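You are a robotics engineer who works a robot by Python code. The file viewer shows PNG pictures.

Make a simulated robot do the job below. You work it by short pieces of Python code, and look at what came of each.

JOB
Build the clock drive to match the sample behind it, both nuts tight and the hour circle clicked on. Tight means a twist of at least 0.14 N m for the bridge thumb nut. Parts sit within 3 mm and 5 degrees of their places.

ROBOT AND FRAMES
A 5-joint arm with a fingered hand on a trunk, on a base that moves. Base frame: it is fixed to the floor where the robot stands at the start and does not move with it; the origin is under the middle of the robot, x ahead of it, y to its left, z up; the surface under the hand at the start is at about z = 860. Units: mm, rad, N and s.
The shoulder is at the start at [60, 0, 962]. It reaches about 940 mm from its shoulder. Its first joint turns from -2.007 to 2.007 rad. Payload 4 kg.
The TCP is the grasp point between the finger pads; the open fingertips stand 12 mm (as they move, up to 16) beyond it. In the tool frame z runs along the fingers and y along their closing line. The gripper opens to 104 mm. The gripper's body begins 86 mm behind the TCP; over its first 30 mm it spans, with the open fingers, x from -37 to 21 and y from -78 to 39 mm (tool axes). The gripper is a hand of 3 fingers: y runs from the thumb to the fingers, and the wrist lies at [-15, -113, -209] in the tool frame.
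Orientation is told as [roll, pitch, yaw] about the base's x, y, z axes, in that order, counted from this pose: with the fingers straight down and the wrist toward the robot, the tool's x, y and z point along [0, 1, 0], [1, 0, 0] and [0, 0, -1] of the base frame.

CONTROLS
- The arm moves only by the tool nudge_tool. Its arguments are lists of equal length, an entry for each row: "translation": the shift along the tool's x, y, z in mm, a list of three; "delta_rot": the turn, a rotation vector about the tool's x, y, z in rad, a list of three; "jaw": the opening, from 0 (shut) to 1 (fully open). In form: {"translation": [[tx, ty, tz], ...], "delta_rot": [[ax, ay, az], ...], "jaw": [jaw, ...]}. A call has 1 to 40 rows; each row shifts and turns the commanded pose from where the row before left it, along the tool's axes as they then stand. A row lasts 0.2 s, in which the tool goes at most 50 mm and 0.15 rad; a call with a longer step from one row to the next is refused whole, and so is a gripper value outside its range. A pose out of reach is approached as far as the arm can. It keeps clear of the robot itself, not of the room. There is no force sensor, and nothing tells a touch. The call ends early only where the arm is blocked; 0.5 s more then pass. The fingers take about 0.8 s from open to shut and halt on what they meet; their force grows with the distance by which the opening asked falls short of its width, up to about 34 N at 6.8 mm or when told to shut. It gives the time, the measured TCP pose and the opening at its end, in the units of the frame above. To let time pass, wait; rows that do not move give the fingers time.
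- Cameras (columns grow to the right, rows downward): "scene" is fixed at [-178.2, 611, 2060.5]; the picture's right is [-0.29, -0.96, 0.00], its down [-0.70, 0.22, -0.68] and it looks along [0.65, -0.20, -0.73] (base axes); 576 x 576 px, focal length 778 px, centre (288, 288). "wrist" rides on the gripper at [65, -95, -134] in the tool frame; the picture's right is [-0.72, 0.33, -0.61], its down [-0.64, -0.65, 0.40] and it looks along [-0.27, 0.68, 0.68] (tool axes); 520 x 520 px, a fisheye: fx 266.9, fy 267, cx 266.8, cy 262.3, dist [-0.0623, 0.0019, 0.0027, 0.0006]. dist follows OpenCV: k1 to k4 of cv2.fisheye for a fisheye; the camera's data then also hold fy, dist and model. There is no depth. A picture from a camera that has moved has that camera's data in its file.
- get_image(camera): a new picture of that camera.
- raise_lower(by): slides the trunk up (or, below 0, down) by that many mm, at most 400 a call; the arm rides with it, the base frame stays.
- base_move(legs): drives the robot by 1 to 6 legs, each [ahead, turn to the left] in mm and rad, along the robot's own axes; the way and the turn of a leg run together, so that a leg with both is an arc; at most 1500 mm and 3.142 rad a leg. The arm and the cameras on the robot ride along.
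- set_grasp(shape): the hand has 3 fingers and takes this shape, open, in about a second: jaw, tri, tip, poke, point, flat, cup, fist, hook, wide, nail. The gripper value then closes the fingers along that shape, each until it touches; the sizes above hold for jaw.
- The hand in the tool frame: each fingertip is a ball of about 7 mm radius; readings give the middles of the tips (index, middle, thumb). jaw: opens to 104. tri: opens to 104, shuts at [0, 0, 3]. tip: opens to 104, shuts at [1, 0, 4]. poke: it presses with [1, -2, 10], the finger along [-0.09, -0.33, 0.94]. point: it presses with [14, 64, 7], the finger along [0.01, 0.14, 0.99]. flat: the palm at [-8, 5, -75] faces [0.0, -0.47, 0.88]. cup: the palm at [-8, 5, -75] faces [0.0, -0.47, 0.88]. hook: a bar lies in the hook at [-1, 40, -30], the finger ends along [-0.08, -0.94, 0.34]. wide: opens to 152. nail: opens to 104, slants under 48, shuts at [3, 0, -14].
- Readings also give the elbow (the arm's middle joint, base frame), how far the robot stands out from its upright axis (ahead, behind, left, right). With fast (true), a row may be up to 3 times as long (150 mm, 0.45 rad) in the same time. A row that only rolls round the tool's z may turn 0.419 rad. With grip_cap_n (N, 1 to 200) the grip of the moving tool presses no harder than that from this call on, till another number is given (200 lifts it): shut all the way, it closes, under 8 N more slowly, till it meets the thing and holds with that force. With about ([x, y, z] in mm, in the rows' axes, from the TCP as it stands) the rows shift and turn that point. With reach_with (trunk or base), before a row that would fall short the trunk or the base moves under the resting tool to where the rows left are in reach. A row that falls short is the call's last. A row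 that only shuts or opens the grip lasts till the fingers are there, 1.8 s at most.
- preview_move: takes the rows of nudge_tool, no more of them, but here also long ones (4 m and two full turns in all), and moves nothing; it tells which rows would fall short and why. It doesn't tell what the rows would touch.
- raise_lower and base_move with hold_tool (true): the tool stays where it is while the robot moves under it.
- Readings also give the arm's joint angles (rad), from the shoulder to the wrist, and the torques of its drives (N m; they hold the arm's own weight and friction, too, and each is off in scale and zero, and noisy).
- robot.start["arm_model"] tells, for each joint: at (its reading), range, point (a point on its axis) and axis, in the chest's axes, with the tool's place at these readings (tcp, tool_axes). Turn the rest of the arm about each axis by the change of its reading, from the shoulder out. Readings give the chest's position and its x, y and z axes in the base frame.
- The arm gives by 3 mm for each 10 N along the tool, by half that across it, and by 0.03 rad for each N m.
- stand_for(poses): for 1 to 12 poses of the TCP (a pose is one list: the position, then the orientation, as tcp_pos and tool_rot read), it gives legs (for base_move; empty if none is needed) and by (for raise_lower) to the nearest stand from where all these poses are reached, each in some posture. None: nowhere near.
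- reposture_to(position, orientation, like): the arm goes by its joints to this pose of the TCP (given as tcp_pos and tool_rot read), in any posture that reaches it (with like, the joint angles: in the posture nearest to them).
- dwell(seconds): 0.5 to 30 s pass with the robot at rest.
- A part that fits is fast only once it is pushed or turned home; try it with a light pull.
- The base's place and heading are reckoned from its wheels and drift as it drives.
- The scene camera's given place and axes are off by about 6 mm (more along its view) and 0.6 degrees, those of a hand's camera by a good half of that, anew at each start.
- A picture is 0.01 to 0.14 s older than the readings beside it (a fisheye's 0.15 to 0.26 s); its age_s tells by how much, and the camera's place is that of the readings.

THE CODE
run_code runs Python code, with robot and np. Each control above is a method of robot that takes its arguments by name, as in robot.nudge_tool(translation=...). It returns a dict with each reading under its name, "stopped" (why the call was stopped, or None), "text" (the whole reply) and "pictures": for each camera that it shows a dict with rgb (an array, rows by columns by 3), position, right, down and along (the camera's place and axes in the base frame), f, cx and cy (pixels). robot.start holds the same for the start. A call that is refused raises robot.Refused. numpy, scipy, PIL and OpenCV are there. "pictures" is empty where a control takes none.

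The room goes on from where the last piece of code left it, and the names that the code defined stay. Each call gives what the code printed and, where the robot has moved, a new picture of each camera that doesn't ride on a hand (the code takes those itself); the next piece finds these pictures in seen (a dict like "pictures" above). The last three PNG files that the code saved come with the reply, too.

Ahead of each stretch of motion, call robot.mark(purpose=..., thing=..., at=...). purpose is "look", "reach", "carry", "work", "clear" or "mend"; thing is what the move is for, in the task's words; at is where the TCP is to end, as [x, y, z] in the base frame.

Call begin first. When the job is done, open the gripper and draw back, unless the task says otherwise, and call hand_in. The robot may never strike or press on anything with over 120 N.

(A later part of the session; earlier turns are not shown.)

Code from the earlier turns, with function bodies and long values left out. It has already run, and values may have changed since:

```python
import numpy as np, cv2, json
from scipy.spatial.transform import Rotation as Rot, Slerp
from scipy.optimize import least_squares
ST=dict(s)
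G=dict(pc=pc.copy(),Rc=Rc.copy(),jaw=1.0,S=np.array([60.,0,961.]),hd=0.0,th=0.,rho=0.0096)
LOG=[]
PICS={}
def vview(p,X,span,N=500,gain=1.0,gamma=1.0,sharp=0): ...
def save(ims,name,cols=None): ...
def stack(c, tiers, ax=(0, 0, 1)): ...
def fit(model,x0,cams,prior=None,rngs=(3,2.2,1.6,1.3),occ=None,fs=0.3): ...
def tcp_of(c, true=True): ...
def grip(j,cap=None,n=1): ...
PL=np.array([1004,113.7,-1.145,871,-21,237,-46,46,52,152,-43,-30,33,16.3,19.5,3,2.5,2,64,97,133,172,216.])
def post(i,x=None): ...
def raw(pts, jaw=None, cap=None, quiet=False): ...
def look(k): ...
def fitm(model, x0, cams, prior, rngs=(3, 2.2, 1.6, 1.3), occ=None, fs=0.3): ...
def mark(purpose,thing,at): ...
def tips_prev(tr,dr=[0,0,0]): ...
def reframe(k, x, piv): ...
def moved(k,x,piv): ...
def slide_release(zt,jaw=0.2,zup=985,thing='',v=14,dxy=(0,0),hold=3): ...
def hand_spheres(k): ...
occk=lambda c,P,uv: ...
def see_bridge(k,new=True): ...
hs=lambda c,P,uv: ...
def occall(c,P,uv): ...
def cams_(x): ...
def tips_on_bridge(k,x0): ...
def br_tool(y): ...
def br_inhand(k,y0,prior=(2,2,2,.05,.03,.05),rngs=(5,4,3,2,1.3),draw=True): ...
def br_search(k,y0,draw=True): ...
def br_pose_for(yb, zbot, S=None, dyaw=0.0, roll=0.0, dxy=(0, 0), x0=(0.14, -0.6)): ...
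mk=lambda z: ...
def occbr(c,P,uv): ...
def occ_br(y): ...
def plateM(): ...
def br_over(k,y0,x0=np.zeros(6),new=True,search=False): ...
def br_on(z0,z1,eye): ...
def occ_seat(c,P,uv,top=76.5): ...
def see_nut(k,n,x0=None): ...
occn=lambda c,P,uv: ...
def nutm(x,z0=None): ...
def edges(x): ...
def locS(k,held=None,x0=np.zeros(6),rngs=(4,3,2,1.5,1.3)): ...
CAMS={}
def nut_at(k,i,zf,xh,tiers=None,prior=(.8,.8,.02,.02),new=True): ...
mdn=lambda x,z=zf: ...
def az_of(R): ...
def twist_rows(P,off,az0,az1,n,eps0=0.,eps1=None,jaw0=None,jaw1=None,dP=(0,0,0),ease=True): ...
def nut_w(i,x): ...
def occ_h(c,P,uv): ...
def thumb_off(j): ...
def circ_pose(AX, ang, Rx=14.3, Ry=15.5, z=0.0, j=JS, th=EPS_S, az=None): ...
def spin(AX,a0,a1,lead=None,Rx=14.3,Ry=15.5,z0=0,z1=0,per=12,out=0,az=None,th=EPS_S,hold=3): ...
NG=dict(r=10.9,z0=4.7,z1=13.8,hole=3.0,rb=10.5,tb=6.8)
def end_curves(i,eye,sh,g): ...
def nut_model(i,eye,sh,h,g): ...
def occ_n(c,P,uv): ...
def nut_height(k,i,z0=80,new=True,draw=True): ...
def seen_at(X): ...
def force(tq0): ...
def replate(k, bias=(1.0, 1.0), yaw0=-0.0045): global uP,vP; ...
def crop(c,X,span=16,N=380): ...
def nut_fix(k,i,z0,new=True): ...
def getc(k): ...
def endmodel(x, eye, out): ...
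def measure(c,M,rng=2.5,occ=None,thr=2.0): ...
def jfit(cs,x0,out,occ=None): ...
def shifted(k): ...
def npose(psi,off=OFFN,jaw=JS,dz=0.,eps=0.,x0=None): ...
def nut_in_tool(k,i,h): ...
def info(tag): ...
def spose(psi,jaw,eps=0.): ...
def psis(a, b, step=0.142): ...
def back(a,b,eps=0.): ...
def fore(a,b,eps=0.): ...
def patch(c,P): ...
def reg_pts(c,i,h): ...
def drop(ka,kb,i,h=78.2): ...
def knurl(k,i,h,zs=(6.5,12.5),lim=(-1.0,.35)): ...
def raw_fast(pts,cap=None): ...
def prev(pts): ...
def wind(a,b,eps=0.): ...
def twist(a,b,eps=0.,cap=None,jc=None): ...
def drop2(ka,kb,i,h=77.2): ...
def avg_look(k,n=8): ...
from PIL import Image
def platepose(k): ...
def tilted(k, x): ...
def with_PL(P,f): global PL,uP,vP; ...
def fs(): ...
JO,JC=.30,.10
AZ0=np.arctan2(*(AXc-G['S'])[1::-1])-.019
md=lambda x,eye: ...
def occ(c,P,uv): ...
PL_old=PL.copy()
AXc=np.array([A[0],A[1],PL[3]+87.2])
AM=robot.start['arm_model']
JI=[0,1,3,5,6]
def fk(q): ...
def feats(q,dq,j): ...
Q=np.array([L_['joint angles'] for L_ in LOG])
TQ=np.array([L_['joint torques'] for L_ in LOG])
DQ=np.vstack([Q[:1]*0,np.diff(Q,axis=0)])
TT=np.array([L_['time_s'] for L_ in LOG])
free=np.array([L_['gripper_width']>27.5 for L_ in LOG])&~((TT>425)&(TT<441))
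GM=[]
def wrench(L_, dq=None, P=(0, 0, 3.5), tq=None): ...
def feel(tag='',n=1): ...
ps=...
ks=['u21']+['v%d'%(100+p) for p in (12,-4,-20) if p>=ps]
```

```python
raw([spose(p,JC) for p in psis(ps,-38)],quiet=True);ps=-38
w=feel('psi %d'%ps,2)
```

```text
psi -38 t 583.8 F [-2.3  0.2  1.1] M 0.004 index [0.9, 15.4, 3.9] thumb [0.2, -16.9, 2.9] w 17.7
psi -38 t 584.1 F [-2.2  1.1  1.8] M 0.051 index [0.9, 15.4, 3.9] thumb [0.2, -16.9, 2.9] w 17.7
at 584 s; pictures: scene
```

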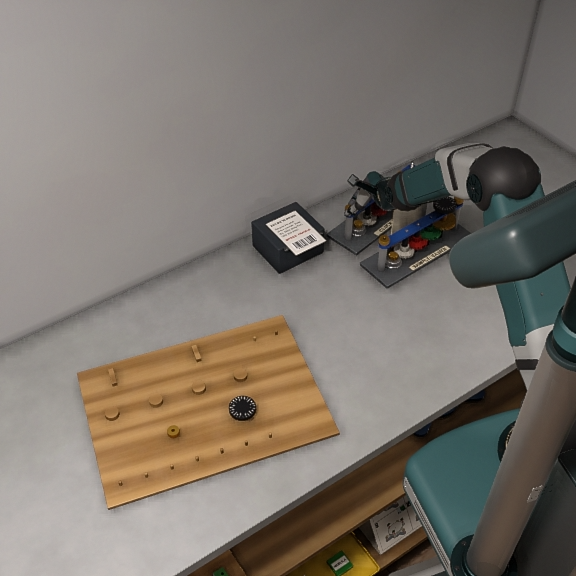

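```python
mark('work','bridge thumb nut',npose(30)[:3])
wind(-38,30);raw([G['pc']],quiet=True);feel('open')
h,im=nut_height('u22',0,76.);e=nut_in_tool('u22',0,h)
def holeview(ks,i=0):
    a=[];b=[]
    for k in ks:
        c=CAMS[k];x,sd,rms,n=fitm(lambda x,eye:nut_model(i,eye,x[:2],x[2],NG),[0,0,76.2],[c],[1,1,4],occ=occ_n,rngs=(4,3,2,1.5,1.3))
        a.append(vview(c,post(i)+[x[0],x[1],83],32,480,gamma=.6,sharp=1.0)['rgb'])
    save(a,'a.png')
holeview(['u21','u22'])
```

```text
open t 587.7 F [ 0.1 -0.  -0.4] M -0.046 index [0.0, 22.7, 4.2] thumb [-0.2, -23.0, 2.5] w 31.1
u22 plate fit [ 0.9  -0.62  1.72] [0.38 3.04 3.9 ] rms 0.45 305 true-cmd [-0.18 -0.64  0.43]
u22 nut foot over plate 76.53 shift [ 0.86 -0.  ] sd [0.12 0.07 0.13] rms 0.40 112
nut middle in tool [1.3  3.24 5.08]
at 588 s; pictures: scene, a.png
```

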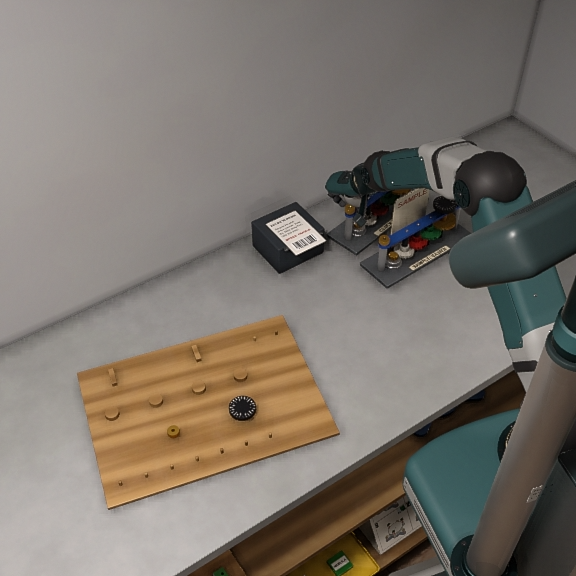

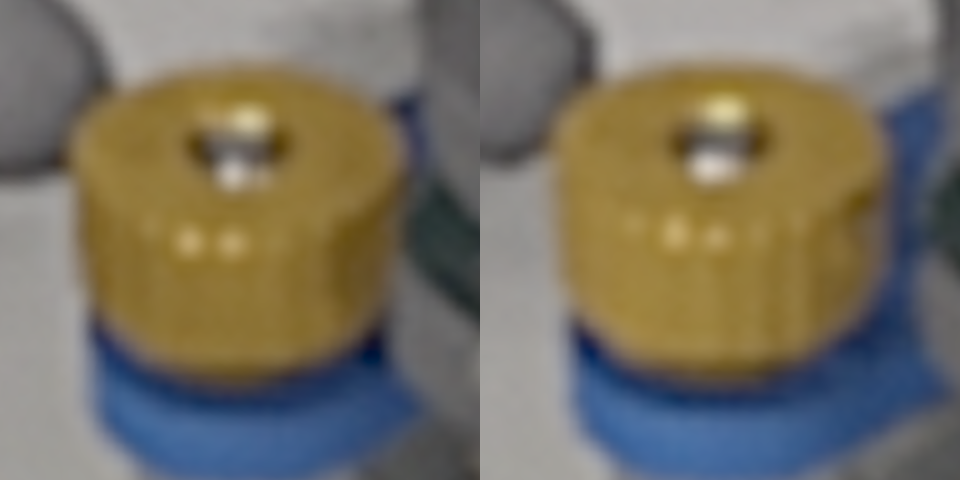

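```python
def unwrap(k,i=0,PLk=None,h=76.2):
    def f():
        c=CAMS[k];x,sd,rms,n=fitm(lambda x,eye:nut_model(i,eye,x[:2],x[2],NG),[0,0,h],[c],[1,1,1],occ=occ_n,rngs=(3,2,1.5,1.3))
        P=post(i)+[x[0],x[1],x[2]];d=np.array(c['position'])-P;a0=np.arctan2(d[1],d[0])
        a=a0+np.radians(np.linspace(-60,60,241));z=np.linspace(14.6,4.2,40);A,Z=np.meshgrid(a,z)
        X=P+np.c_[10.7*np.cos(A.ravel()),10.7*np.sin(A.ravel()),Z.ravel()]
        im=patch(c,X).reshape(40,241,3);return im,a-PL[2],np.degrees(a0-PL[2])
    return with_PL(PL if PLk is None else PLk,f)
def phase(im,a,N=24,sel=(-35,35)):
    g=im[3:34].sum(2).mean(0);g=g-gaussian_filter1d(g,16);r=np.degrees(a-a.mean());w=np.clip(1-((r-np.mean(sel))/(np.ptp(sel)/2))**2,0,1)
    s=(g*w*np.exp(1j*N*a)).sum()/w.sum();return np.degrees(np.angle(s))/N%(360/N),abs(s)
from scipy.ndimage import gaussian_filter1d
rows_=[]
for k in ['o10','o12','o13','o14','o15','t0','u20','u21','v112','v96','u22']:
    im,a,a0=unwrap(k,0,PL_old if k[0] in 'ot' else None)
    print(k,'view az %.1f'%a0,'phase %.1f amp %.1f'%phase(im,a),'left part %.1f amp %.1f'%phase(im,a,sel=(-40,15)),'right part %.1f amp %.1f'%phase(im,a,sel=(-10,50)),[round(phase(im,a,N)[1],1) for N in (20,22,24,26,28)])
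    g=im.sum(2);g=g-cv2.GaussianBlur(g,(0,0),10);r=cv2.resize(np.clip(128+g*5,0,255).astype(np.uint8),(964,100));cv2.putText(r,k,(5,25),0,.8,255,2);rows_.append(r)
Image.fromarray(np.vstack(rows_)).save('a.png')
```

```text
o10 view az 225.0 phase 13.1 amp 1.1 left part 14.0 amp 0.7 right part 13.8 amp 1.3 [np.float64(0.7), np.float64(0.9), np.float64(1.1), np.float64(1.2), np.float64(0.9)]
o12 view az 225.3 phase 4.9 amp 1.7 left part 5.5 amp 0.7 right part 5.3 amp 2.6 [np.float64(1.3), np.float64(1.6), np.float64(1.7), np.float64(1.6), np.float64(1.3)]
o13 view az 225.6 phase 0.7 amp 1.2 left part 1.7 amp 0.1 right part 1.7 amp 2.4 [np.float64(1.5), np.float64(1.4), np.float64(1.2), np.float64(1.2), np.float64(0.9)]
o14 view az 225.2 phase 14.3 amp 1.8 left part 14.8 amp 1.2 right part 14.2 amp 2.0 [np.float64(1.0), np.float64(1.5), np.float64(1.8), np.float64(1.8), np.float64(1.5)]
o15 view az 225.2 phase 0.6 amp 1.8 left part 1.2 amp 0.9 right part 1.1 amp 2.7 [np.float64(1.4), np.float64(1.6), np.float64(1.8), np.float64(1.7), np.float64(1.3)]
t0 view az 220.0 phase 13.5 amp 1.2 left part 14.0 amp 0.5 right part 14.2 amp 1.6 [np.float64(1.1), np.float64(1.2), np.float64(1.2), np.float64(1.0), np.float64(0.7)]
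u20 view az 223.5 phase 7.9 amp 0.5 left part 10.9 amp 0.2 right part 8.2 amp 0.8 [np.float64(0.5), np.float64(0.4), np.float64(0.5), np.float64(0.6), np.float64(0.5)]
u21 view az 222.6 phase 9.1 amp 1.5 left part 9.5 amp 1.0 right part 9.9 amp 1.5 [np.float64(0.8), np.float64(1.3), np.float64(1.5), np.float64(1.3), np.float64(0.9)]
v112 view az 213.9 phase 11.3 amp 0.7 left part 11.5 amp 0.8 right part 9.8 amp 0.8 [np.float64(1.2), np.float64(0.8), np.float64(0.7), np.float64(0.8), np.float64(0.9)]
v96 view az 208.2 phase 4.9 amp 1.2 left part 2.2 amp 1.1 right part 5.9 amp 0.8 [np.float64(2.7), np.float64(2.0), np.float64(1.2), np.float64(0.5), np.float64(0.1)]
u22 view az 224.9 phase 11.3 amp 2.0 left part 11.7 amp 1.2 right part 11.7 amp 2.8 [np.float64(1.4), np.float64(1.8), np.float64(2.0), np.float64(1.9), np.float64(1.3)]
at 588 s; pictures: a.png
```

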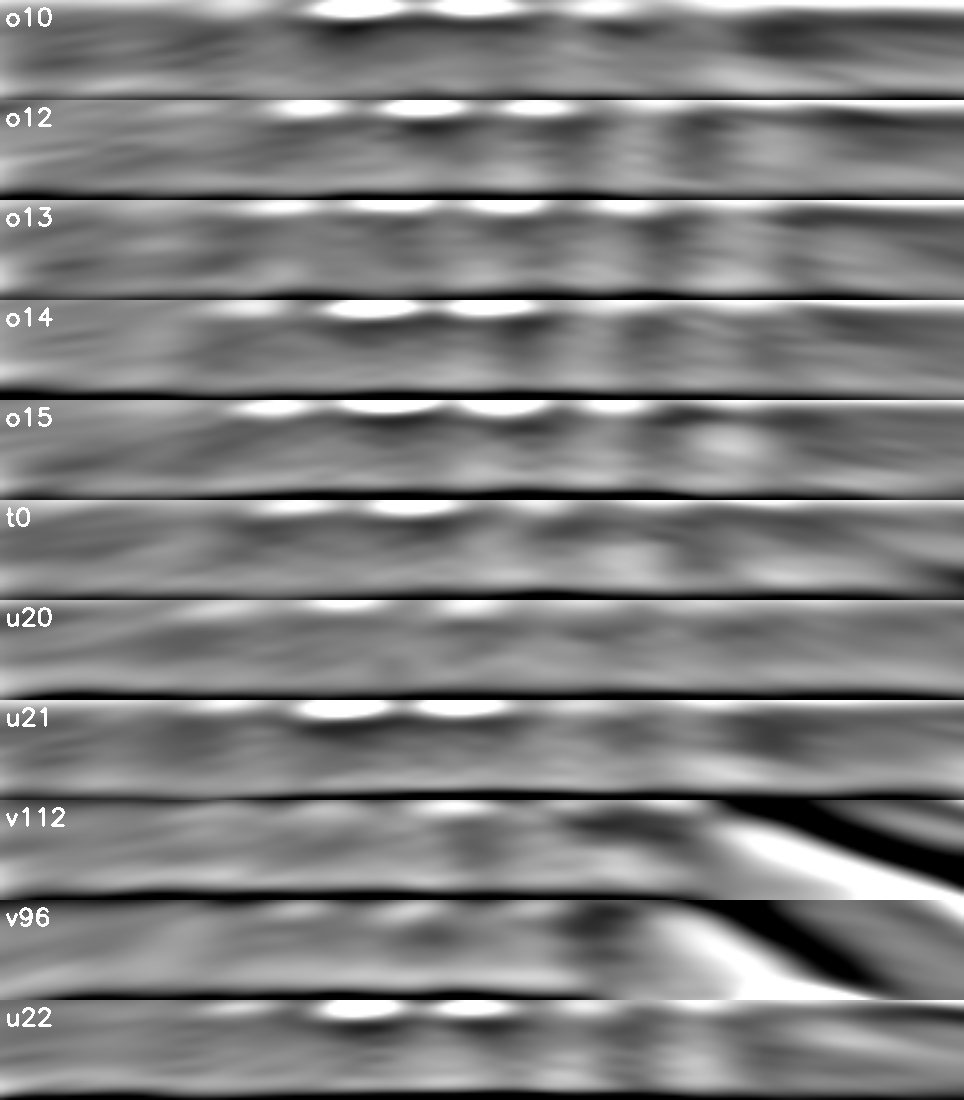

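```python
az=AZ0+np.radians(30);AXc=AXc+np.r_[1.0*np.array([np.cos(az),np.sin(az)])+.5*np.array([-np.sin(az),np.cos(az)]),-.8]
mark('work','bridge thumb nut',npose(-38)[:3])
raw([spose(p,JO) for p in psis(30,40)],quiet=True);grip(JC,cap=12);raw([G['pc']],quiet=True);feel('grip');look('u23');locS('u23')
for k,a,b in (('u24',40,34),('u25',34,28)):
    raw([spose(p,JC) for p in ((a+b)/2,b,b,b)],quiet=True);feel('psi %d'%b);look(k);locS(k)
rows_=[]
for k in ['u22','u23','u24','u25']:
    im,a,a0=unwrap(k,0)
    print(k,'view az %.1f'%a0,'phase %.1f amp %.1f'%phase(im,a),'left part %.1f amp %.1f'%phase(im,a,sel=(-40,15)))
    g=im.sum(2);g=g-cv2.GaussianBlur(g,(0,0),10);r=cv2.resize(np.clip(128+g*5,0,255).astype(np.uint8),(964,100));r=np.roll(r,int((a0-225)*8),1).copy();cv2.putText(r,k,(5,25),0,.8,255,2);rows_.append(r)
Image.fromarray(np.vstack(rows_)).save('b.png');holeview(['u22','u23','u24','u25']);ps=28
```

```text
grip t 590.0 w 18.2 [[0.1, 15.5, 4.8], [-7.6, -3.8, -52.9], [-0.6, -15.4, 3.3]]
grip t 590.5 F [-1.   0.   1.6] M -0.033 index [0.1, 15.5, 4.8] thumb [-0.6, -15.4, 3.3] w 18.2
u23 plate fit [ 0.06 -0.81  0.66] [ 1.66  6.24 -3.97] rms 0.45 357 true-cmd [-0.96 -0.98  0.9 ]
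psi 34 t 591.8 F [-1.3 -0.2  0.9] M -0.070 index [0.0, 16.2, 4.3] thumb [-1.4, -15.9, 2.8] w 17.6
u24 plate fit [ 0.87 -0.2   1.46] [0.29 3.06 0.78] rms 0.48 340 true-cmd [-0.51 -0.36  0.47]
psi 28 t 592.9 F [-3.2 -0.6 -0.1] M -0.006 index [-0.1, 15.2, 3.6] thumb [-2.5, -16.3, 2.6] w 16.6
u25 plate fit [3.67 0.67 1.63] [-2.86 -1.33 13.2 ] rms 0.47 312 true-cmd [ 0.64  0.28 -0.48]
u22 view az 224.9 phase 11.3 amp 2.0 left part 11.7 amp 1.2
u23 view az 231.0 phase 10.8 amp 1.7 left part 9.5 amp 1.5
u24 view az 227.0 phase 10.4 amp 1.6 left part 9.9 amp 0.8
u25 view az 222.6 phase 8.6 amp 2.1 left part 8.7 amp 1.3
at 593 s; pictures: scene, b.png, a.png
```

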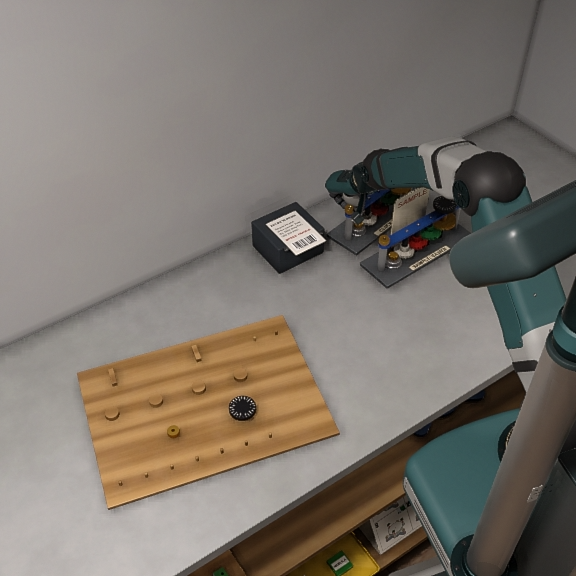

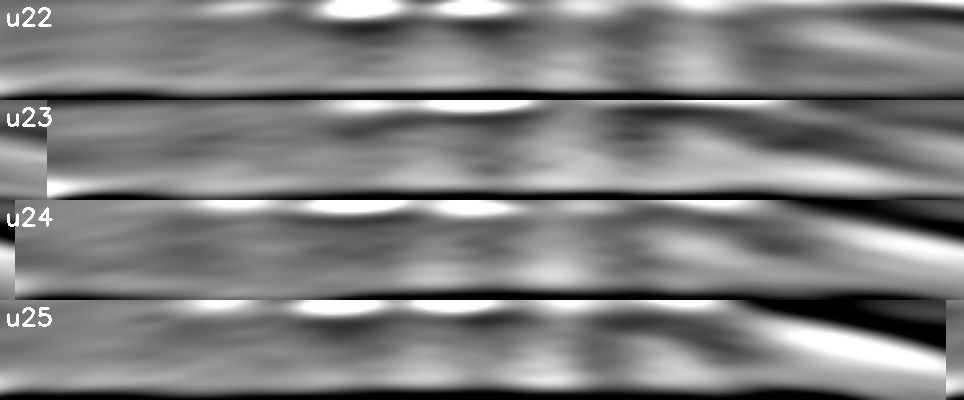

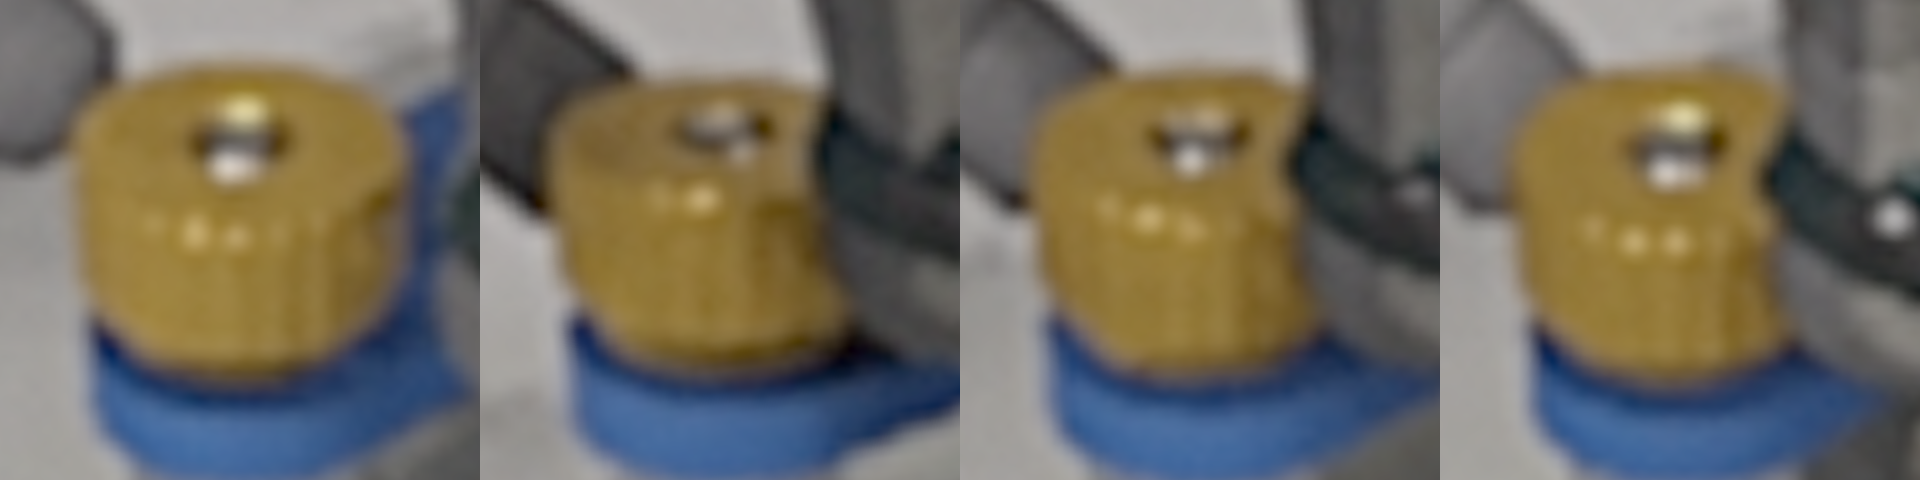

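```python
for k in ['u21','u22','u23','u24','u25','v112','v96']:
    print(k,end=' ');nut_in_tool(k,0,76.3)
# in-hand measure, straight in the tool frame
def nut_tool(k,x0=(0,1,3.5)):
    c=CAMS[k];tp,tR=tcp_of(c);up=np.array([0,0,1.])
    md=lambda x:stack(tp+tR@x-up*9.25,[(10.9,4.7,13.8,'tbs',3.0)])
    x,sd,rms,n=fit(md,np.array(x0,float),[c],prior=[2,2,2],occ=occ_n,rngs=(3,2,1.5,1.3));return x,sd
for k in ['u21','u22','u23','u24','u25']:
    print(k,*nut_tool(k))
for L_ in LOG[-6:]: print(L_['time_s'],L_['joint angles'],np.round(L_['tcp_pos'],1))
Image.fromarray(np.hstack([cv2.resize(PICS[k]['rgb'][260:360,215:325],(660,600),interpolation=cv2.INTER_CUBIC) for k in ('u23','u24','u25')])).save('a.png')
```

```text
u21 nut middle in tool [0.79 0.2  3.66]
u22 nut middle in tool [1.31 3.27 5.12]
u23 nut middle in tool [0.8  2.82 5.5 ]
u24 nut middle in tool [0.54 2.12 4.99]
u25 nut middle in tool [-0.05  1.54  4.28]
v112 nut middle in tool [ 0.44 -0.19  3.85]
v96 nut middle in tool [ 0.31 -0.51  4.86]
u21 [ 1.15 -0.23  2.98] [0.49 0.83 1.1 ]
u22 [1.86 2.52 3.99] [0.39 0.56 0.77]
u23 [ 2.66 -0.38  0.83] [0.77 1.3  1.65]
u24 [1.57 0.44 2.55] [0.6  1.   1.27]
u25 [0.48 0.66 3.06] [0.52 0.89 1.13]
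587.7 [-0.037, 0.768, 0.0, 1.478, 0.0, 0.145, -0.628] [986.3 111.7 963. ]
588.7 [-0.052, 0.744, 0.0, 1.585, 0.0, -0.045, -0.862] [986.4 114.7 962.4]
590.0 [-0.052, 0.745, 0.0, 1.583, 0.0, -0.044, -0.86] [986.8 114.2 962. ]
590.5 [-0.052, 0.745, 0.0, 1.583, 0.0, -0.044, -0.862] [986.7 114.2 962. ]
591.8 [-0.045, 0.759, 0.0, 1.513, 0.0, 0.084, -0.719] [986.4 114.5 962.2]
592.9 [-0.038, 0.775, 0.0, 1.461, 0.0, 0.173, -0.581] [986.  113.6 963.1]
at 593 s; pictures: a.png
```

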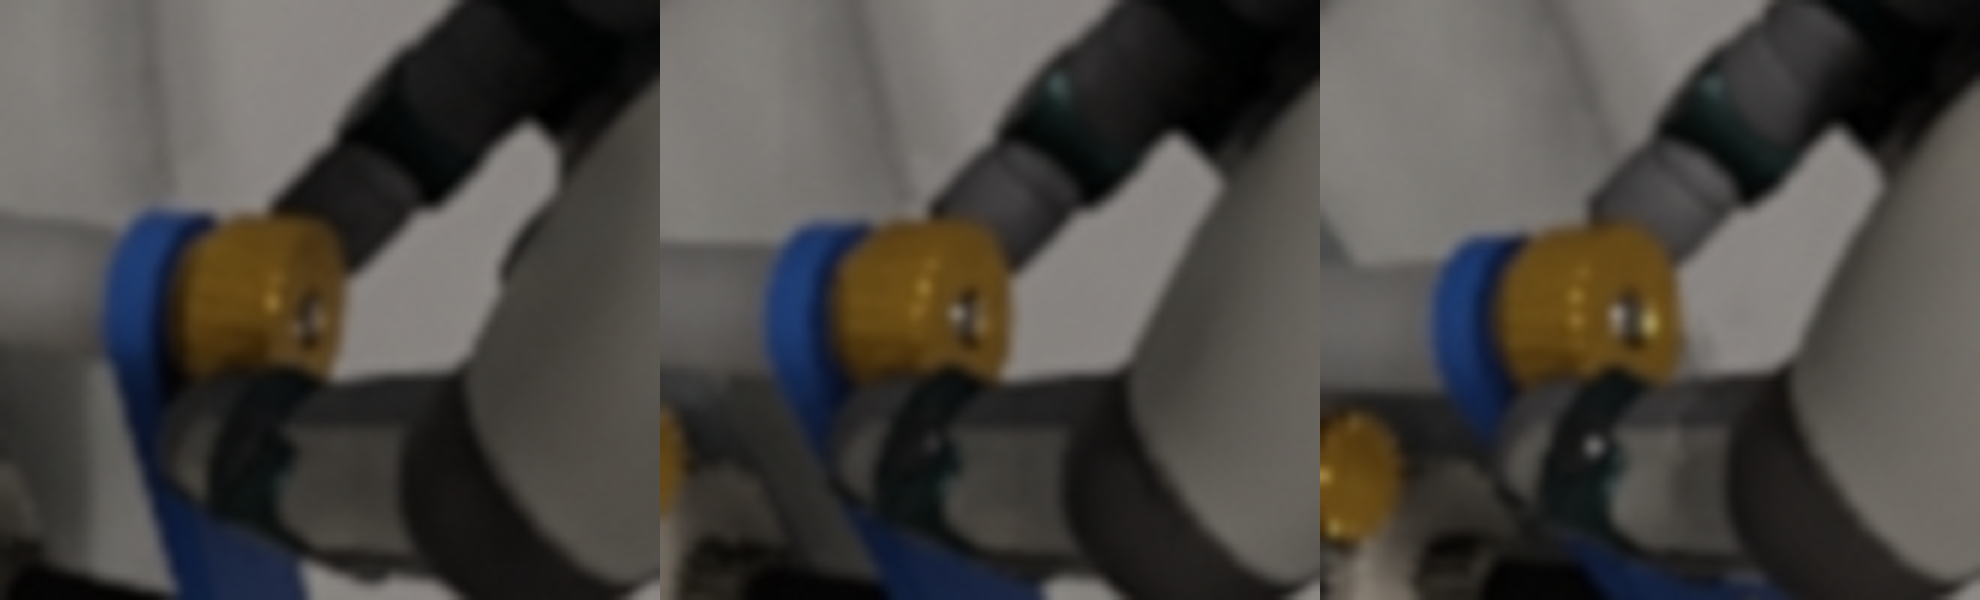

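```python
for k,a,b in (('u26',28,22),('u27',22,16)):
    raw([spose(p,JC) for p in ((a+b)/2,b,b,b)],quiet=True);feel('psi %d'%b);look(k);locS(k);nut_in_tool(k,0,76.3)
def strips(ks,i=0):
    rows_=[]
    for k in ks:
        im,a,a0=unwrap(k,i)
        print(k,'view az %.1f'%a0,'phase %.1f amp %.1f'%phase(im,a),'left part %.1f amp %.1f'%phase(im,a,sel=(-40,15)))
        if not rows_: a00=a0
        g=im.sum(2);g=g-cv2.GaussianBlur(g,(0,0),10);r=cv2.resize(np.clip(128+g*5,0,255).astype(np.uint8),(964,100));r=np.roll(r,int((a0-a00)*8),1).copy();cv2.putText(r,k,(5,25),0,.8,255,2);rows_.append(r)
    Image.fromarray(np.vstack(rows_)).save('b.png')
strips(['u22','u23','u24','u25','u26','u27']);holeview(['u25','u26','u27']);ps=16
```

```text
psi 22 t 594.0 F [-4.2  0.4  2.4] M 0.024 index [-0.1, 15.2, 3.6] thumb [-2.5, -16.3, 2.6] w 16.6
u26 plate fit [1.88 0.77 1.41] [ 0.89 -0.89  6.76] rms 0.45 292 true-cmd [ 0.03  0.37 -0.02]
nut middle in tool [0.07 1.7  4.87]
psi 16 t 594.8 F [-2.4 -0.2  0.2] M 0.053 index [-0.1, 15.2, 3.6] thumb [-2.5, -16.3, 2.6] w 16.2
u27 plate fit [1.34 1.19 0.37] [ 2.38 -0.94  1.14] rms 0.44 280 true-cmd [-0.5   0.48 -0.39]
nut middle in tool [-0.2   1.57  4.41]
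u22 view az 224.9 phase 11.3 amp 2.0 left part 11.7 amp 1.2
u23 view az 231.0 phase 10.8 amp 1.7 left part 9.5 amp 1.5
u24 view az 227.0 phase 10.4 amp 1.6 left part 9.9 amp 0.8
u25 view az 222.6 phase 8.6 amp 2.1 left part 8.7 amp 1.3
u26 view az 219.5 phase 5.8 amp 0.9 left part 7.4 amp 0.7
u27 view az 216.5 phase 14.9 amp 0.8 left part 0.5 amp 0.6
at 595 s; pictures: scene, b.png, a.png
```

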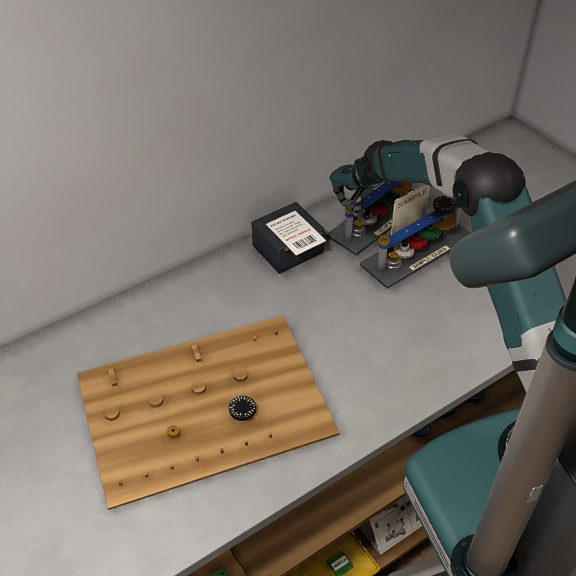

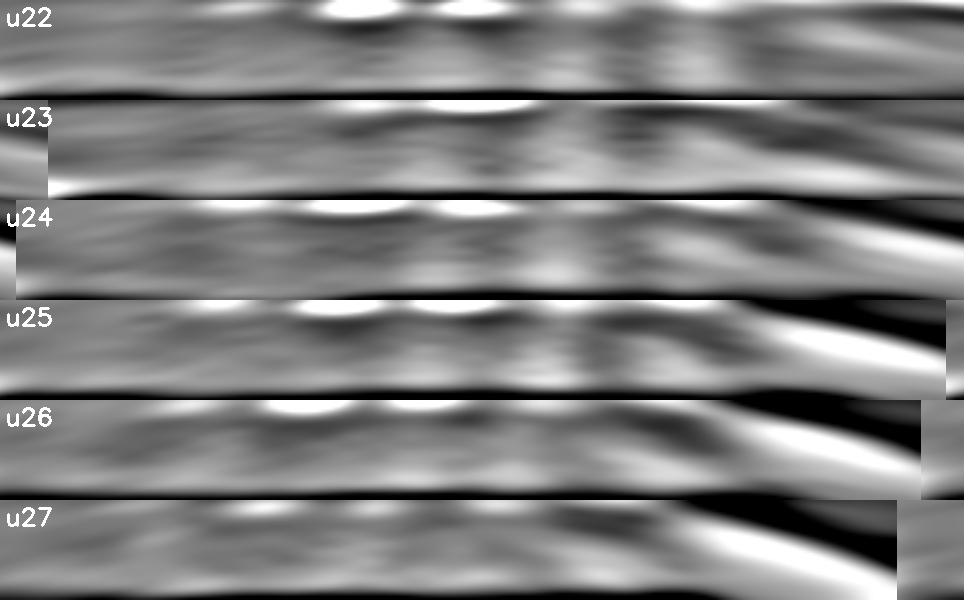

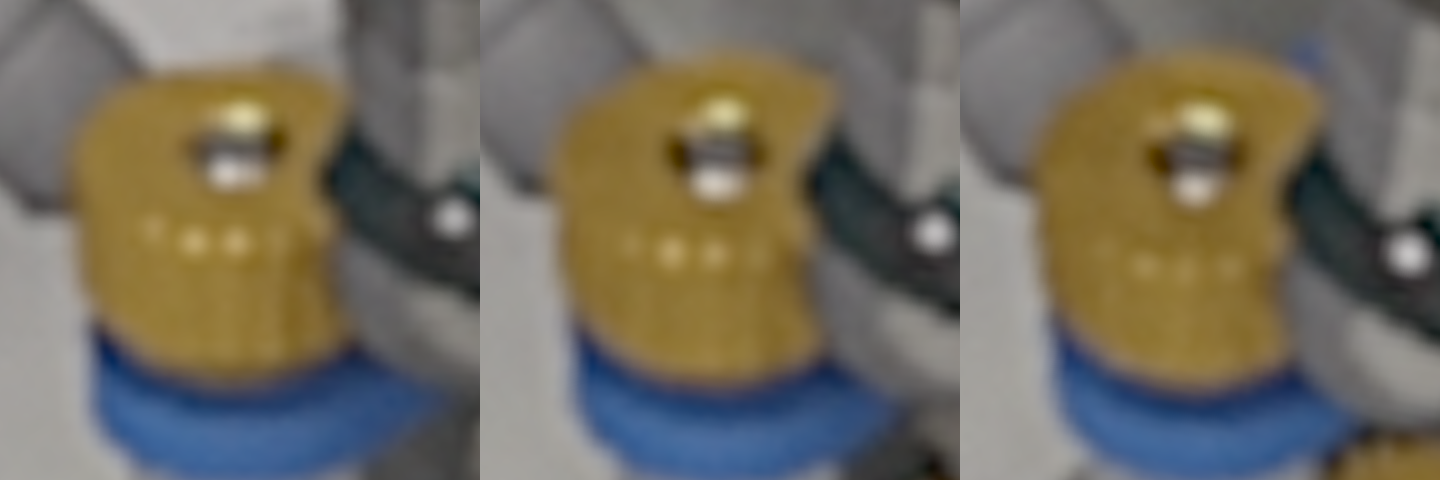

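```python
def resisted(w): return np.hypot(*w[:2])>6 or ST['fingertips'][2][0]<-4.3 or w[3]>.13
def stroke(stops,eps=0.):
    global ps
    for nx in stops:
        raw([spose(p,JC,eps) for p in psis(ps,nx)],quiet=True);ps=nx
        w=feel('psi %d'%ps)
        if resisted(w): return True
    return False
def regrip(to=40,eps=0.,cap=None):
    global ps
    wind(ps,to,eps);ps=to;grip(JC,cap=cap)
hit=stroke([-12,-38])
if not hit:
    regrip();hit=stroke([2,-38])
if not hit:
    wind(ps,30);ps=30;raw([G['pc']],quiet=True);h,im=nut_height('u28',0,76.);e=nut_in_tool('u28',0,h);holeview(['u21','u22','u28'])
```

```text
psi -12 t 596.2 F [ 4.5 -0.5  1. ] M 0.111 index [-0.1, 15.2, 3.6] thumb [2.5, -15.6, 2.6] w 16.2
psi -38 t 597.9 F [4.4 0.5 3.5] M 0.162 index [-0.1, 15.2, 3.6] thumb [-0.3, -16.3, 3.0] w 15.7
at 598 s; pictures: scene
```

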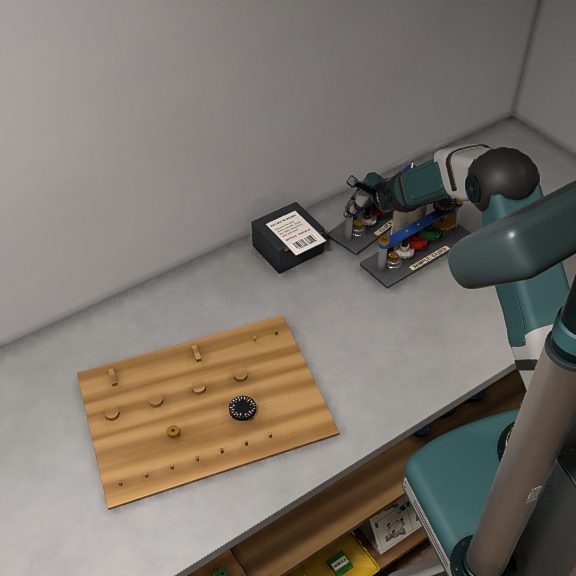

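```python
out=[]
for i in range(4):
    raw([G['pc']],quiet=True);out.append(feel('hold'))
print(np.mean(out,0))
look('u29');Image.fromarray(PICS['u29']['rgb']).resize((1040,1040),Image.LANCZOS).save('w.png')
```

```text
hold t 598.1 F [ 4.5 -0.7  2.2] M 0.131 index [-0.1, 15.2, 3.6] thumb [-0.3, -16.3, 3.0] w 15.7
hold t 598.4 F [ 4.2 -0.7  2.2] M 0.102 index [-0.1, 15.2, 3.6] thumb [-0.3, -16.3, 3.0] w 15.7
hold t 598.7 F [ 4.7 -0.6  2.7] M 0.093 index [-0.1, 15.2, 3.6] thumb [-0.3, -16.3, 3.0] w 15.7
hold t 599.0 F [ 4.4 -1.   2.3] M 0.077 index [-0.1, 15.2, 3.6] thumb [-0.3, -16.3, 3.0] w 15.7
[ 4.46 -0.77  2.35  0.1 ]
at 599 s; pictures: scene, w.png
```

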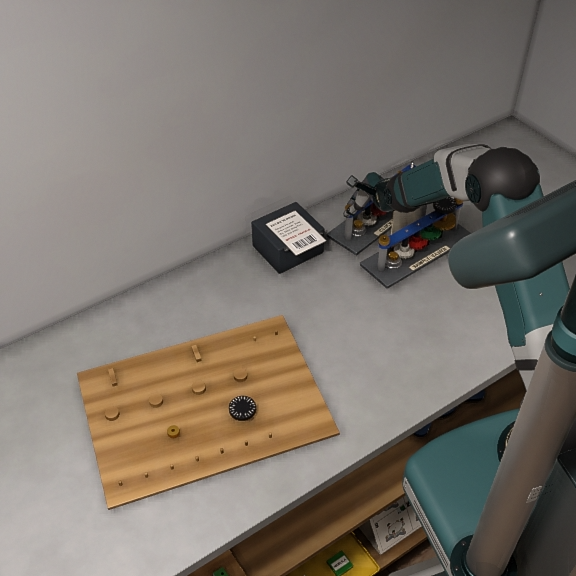

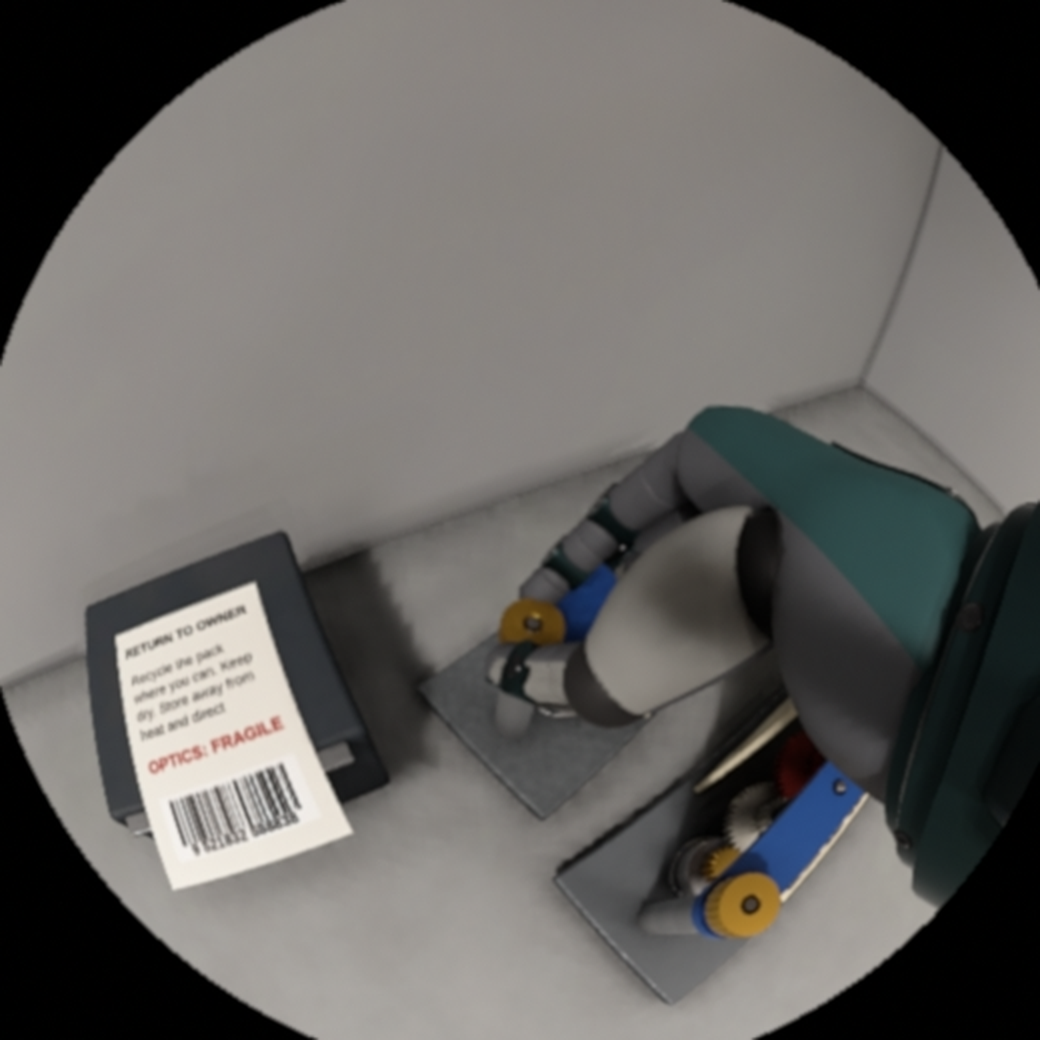

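```python
wind(ps,28);ps=28;raw([G['pc']],quiet=True);feel('open');h,im=nut_height('u30',0,76.);e=nut_in_tool('u30',0,h);holeview(['u21','u22','u30']);strips(['u22','u27','u30'])
```

```text
open t 602.1 F [-0.1 -0.1 -0.3] M -0.014 index [0.4, 22.8, 4.1] thumb [0.3, -24.2, 2.4] w 31.9
u30 plate fit [0.68 0.55 0.97] [ 1.36  0.63 -0.16] rms 0.45 297 true-cmd [-0.42  0.32 -0.3 ]
u30 nut foot over plate 76.15 shift [0.37 0.19] sd [0.14 0.09 0.17] rms 0.42 95
nut middle in tool [-0.06  1.6   4.43]
u22 view az 224.9 phase 11.3 amp 2.0 left part 11.7 amp 1.2
u27 view az 216.5 phase 14.9 amp 0.8 left part 0.5 amp 0.6
u30 view az 223.2 phase 7.3 amp 1.3 left part 7.7 amp 0.5
at 602 s; pictures: scene, a.png, b.png
```

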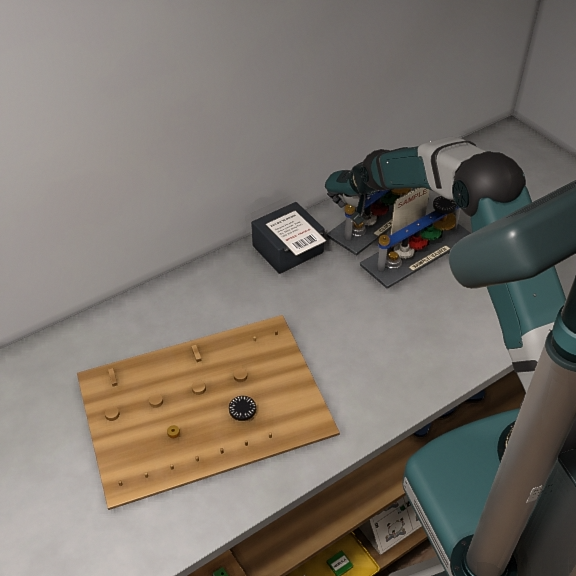

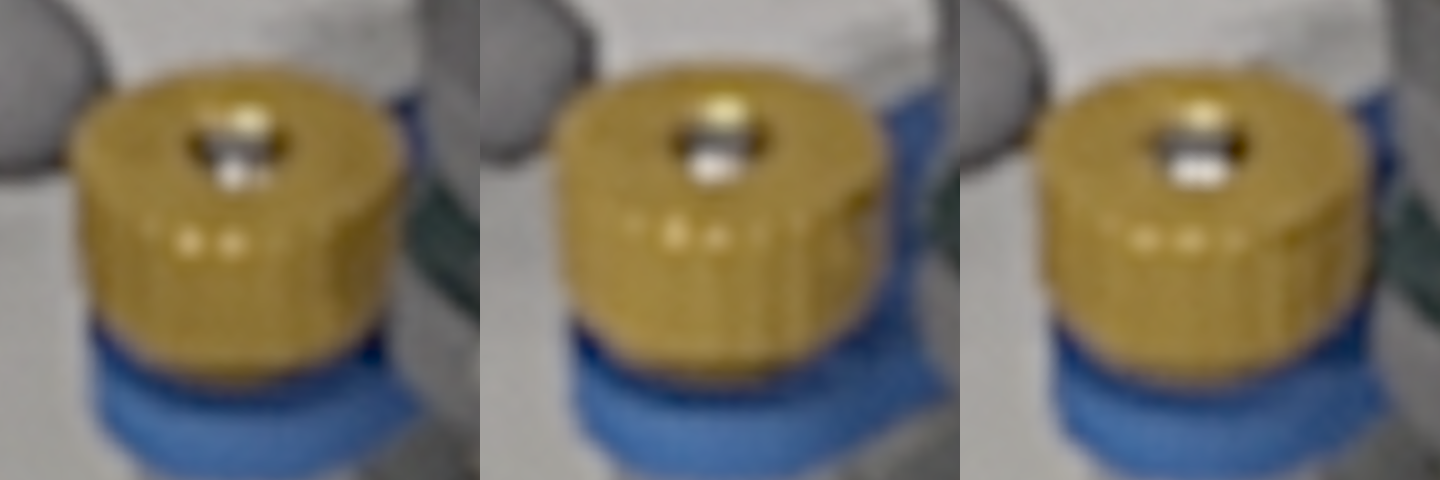

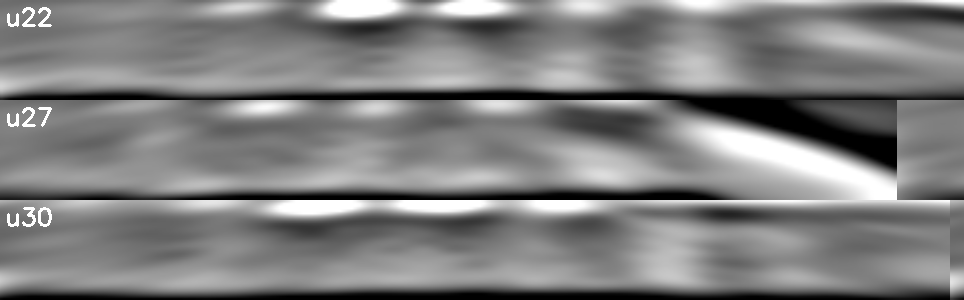

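```python
mark('work','bridge thumb nut',npose(-10)[:3])
grip(JC,cap=15);feel('grip')
for k,b in (('u31',20),('u32',12)):
    raw([spose(p,JC) for p in ((ps+b)/2,b,b,b)],quiet=True);ps=b;w=feel('psi %d'%b,2);look(k);locS(k);nut_in_tool(k,0,76.2)
    if np.hypot(*w[:2])>6: break
ks=[k for k in('u30','u31','u32') if k in CAMS];strips(ks);holeview(ks)
```

```text
grip t 603.4 w 18.8 [[0.6, 13.5, 4.3], [-9.1, -3.8, -54.4], [0.3, -17.0, 2.0]]
grip t 603.4 F [-1.6  0.8  1. ] M -0.038 index [0.6, 13.5, 4.3] thumb [0.3, -17.0, 2.0] w 18.8
psi 20 t 605.2 F [2.1 0.4 0.5] M 0.082 index [0.6, 13.5, 4.3] thumb [-1.0, -16.6, 2.1] w 18.6
psi 20 t 605.9 F [1.3 1.8 1.2] M 0.015 index [0.1, 14.8, 3.9] thumb [-0.2, -16.5, 3.1] w 17.3
u31 plate fit [2.41 0.94 0.3 ] [ 2.42 -1.08  5.99] rms 0.44 279 true-cmd [ 0.67  0.61 -0.45]
nut middle in tool [0.23 0.75 4.31]
psi 12 t 606.8 F [-1.8 -0.2 -0.6] M 0.003 index [1.5, 14.2, 3.5] thumb [-0.6, -17.4, 3.6] w 17.5
psi 12 t 607.1 F [-2.   0.1 -0.6] M -0.014 index [1.5, 14.2, 3.5] thumb [-0.6, -17.4, 3.6] w 17.5
u32 plate fit [3.22 0.68 0.81] [-3.13 -1.39  7.01] rms 0.43 251 true-cmd [ 1.65  0.27 -1.  ]
nut middle in tool [0.7  0.07 3.79]
u30 view az 223.2 phase 7.3 amp 1.3 left part 7.7 amp 0.5
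u31 view az 218.4 phase 6.4 amp 1.4 left part 6.7 amp 1.2
u32 view az 213.8 phase 5.3 amp 0.9 left part 3.6 amp 0.4
at 607 s; pictures: scene, b.png, a.png
```

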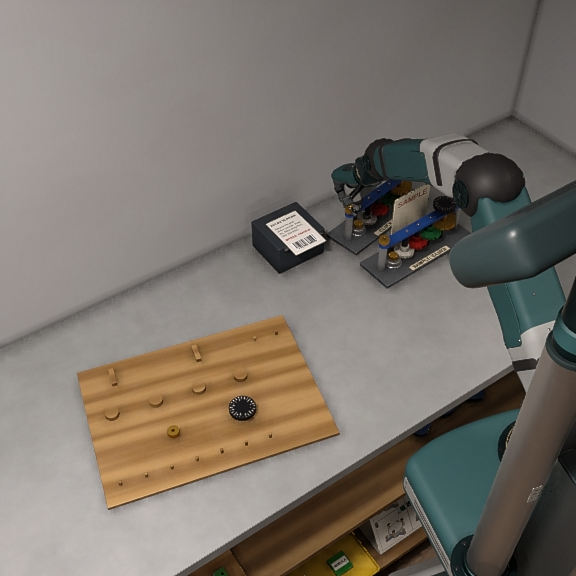

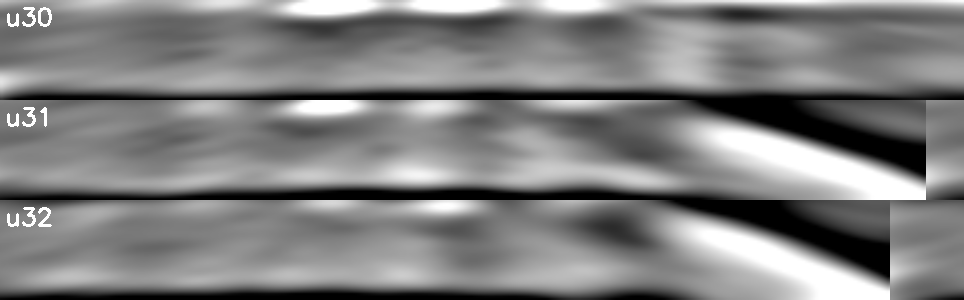

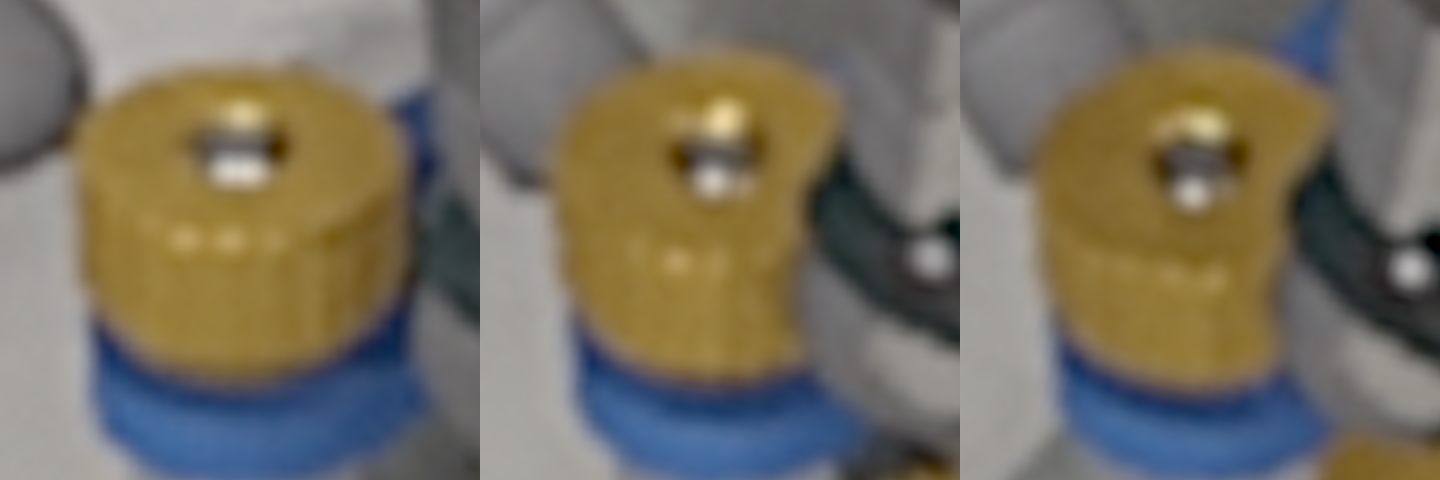

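```python
p0=G['pc'].copy()
def feelw(tag='',n=1):
    out=[]
    for i in range(n):
        if i: raw([G['pc']],quiet=True)
        f,m,fw,sd=wrench(ST);out.append([*f,m,fw[2]]);t=ST['fingertips']
        print(tag,'t %.1f'%ST['time_s'],'F',f.round(1),'up %.1f'%fw[2],'M %.3f'%m,'index',t[0],'middle',t[1],'thumb',t[2],'w',ST['gripper_width'],'z',round(ST['tcp_pos'][2],1))
    return np.mean(out,0)
raw([p0-[0,0,1.5],p0-[0,0,3.]],quiet=True);feelw('down 3',4)
```

```text
down 3 t 607.7 F [-2.3  0.1 -1.2] up 1.5 M -0.006 index [1.5, 14.2, 3.5] middle [-9.4, -2.1, -59.0] thumb [-0.6, -17.4, 3.6] w 17.5 z 962.1
down 3 t 607.9 F [-2.7  0.3 -1.5] up 1.9 M -0.021 index [1.5, 14.2, 3.5] middle [-9.4, -2.1, -59.0] thumb [-0.6, -17.4, 3.6] w 17.5 z 962.1
down 3 t 608.2 F [-2.5  0.  -1.7] up 2.0 M 0.014 index [1.5, 14.2, 3.5] middle [-9.4, -2.1, -59.0] thumb [-0.6, -17.4, 3.6] w 17.5 z 962.1
down 3 t 608.5 F [-2.4 -0.6 -3.2] up 3.5 M 0.013 index [1.5, 14.2, 3.5] middle [-9.4, -2.1, -59.0] thumb [-0.6, -17.4, 3.6] w 17.5 z 962.0
at 609 s; pictures: scene
```

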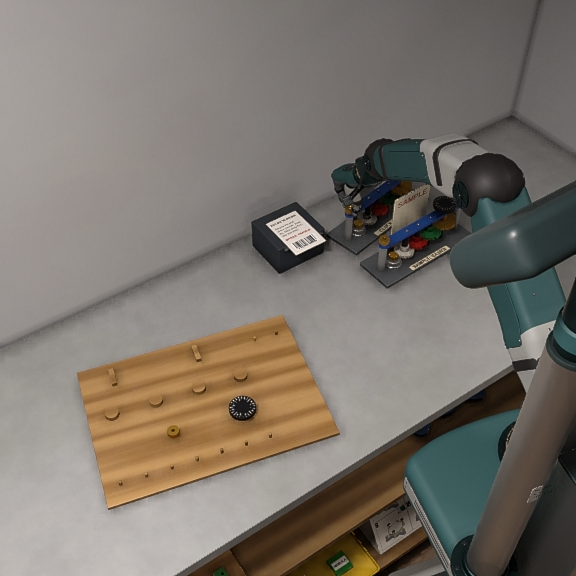

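```python
look('u33');locS('u33');nut_in_tool('u33',0,76.2)
raw([p0-[0,0,5.],p0-[0,0,7.],p0-[0,0,7.]],quiet=True);feelw('down 7',3)
look('u34');locS('u34');nut_in_tool('u34',0,76.2)
Image.fromarray(np.hstack([cv2.resize(PICS[k]['rgb'][260:360,215:325],(660,600),interpolation=cv2.INTER_CUBIC) for k in ('u32','u33','u34')])).save('a.png')
```

```text
u33 plate fit [2.61 0.88 0.77] [-2.28 -4.02  2.5 ] rms 0.46 257 true-cmd [1.64 0.17 0.79]
nut middle in tool [ 0.91 -0.58  2.76]
down 7 t 609.2 F [-4.3 -0.4 -7.2] up 7.7 M 0.022 index [1.5, 14.2, 3.5] middle [-9.4, -2.1, -59.0] thumb [0.4, -16.9, 3.0] w 17.5 z 960.2
down 7 t 609.5 F [-4.1  0.1 -6.4] up 6.9 M 0.019 index [1.5, 14.2, 3.5] middle [-9.4, -2.1, -59.0] thumb [0.4, -16.9, 3.0] w 17.5 z 960.0
down 7 t 609.8 F [-4.2 -0.1 -6.6] up 7.2 M 0.024 index [1.5, 14.2, 3.5] middle [-9.4, -2.1, -59.0] thumb [0.4, -16.9, 3.0] w 17.5 z 959.9
u34 plate fit [4.04 0.39 2.94] [-5.33 -2.89  7.76] rms 0.44 248 true-cmd [ 2.25 -0.19  3.22]
nut middle in tool [ 0.72 -0.17  0.7 ]
at 610 s; pictures: scene, a.png
```

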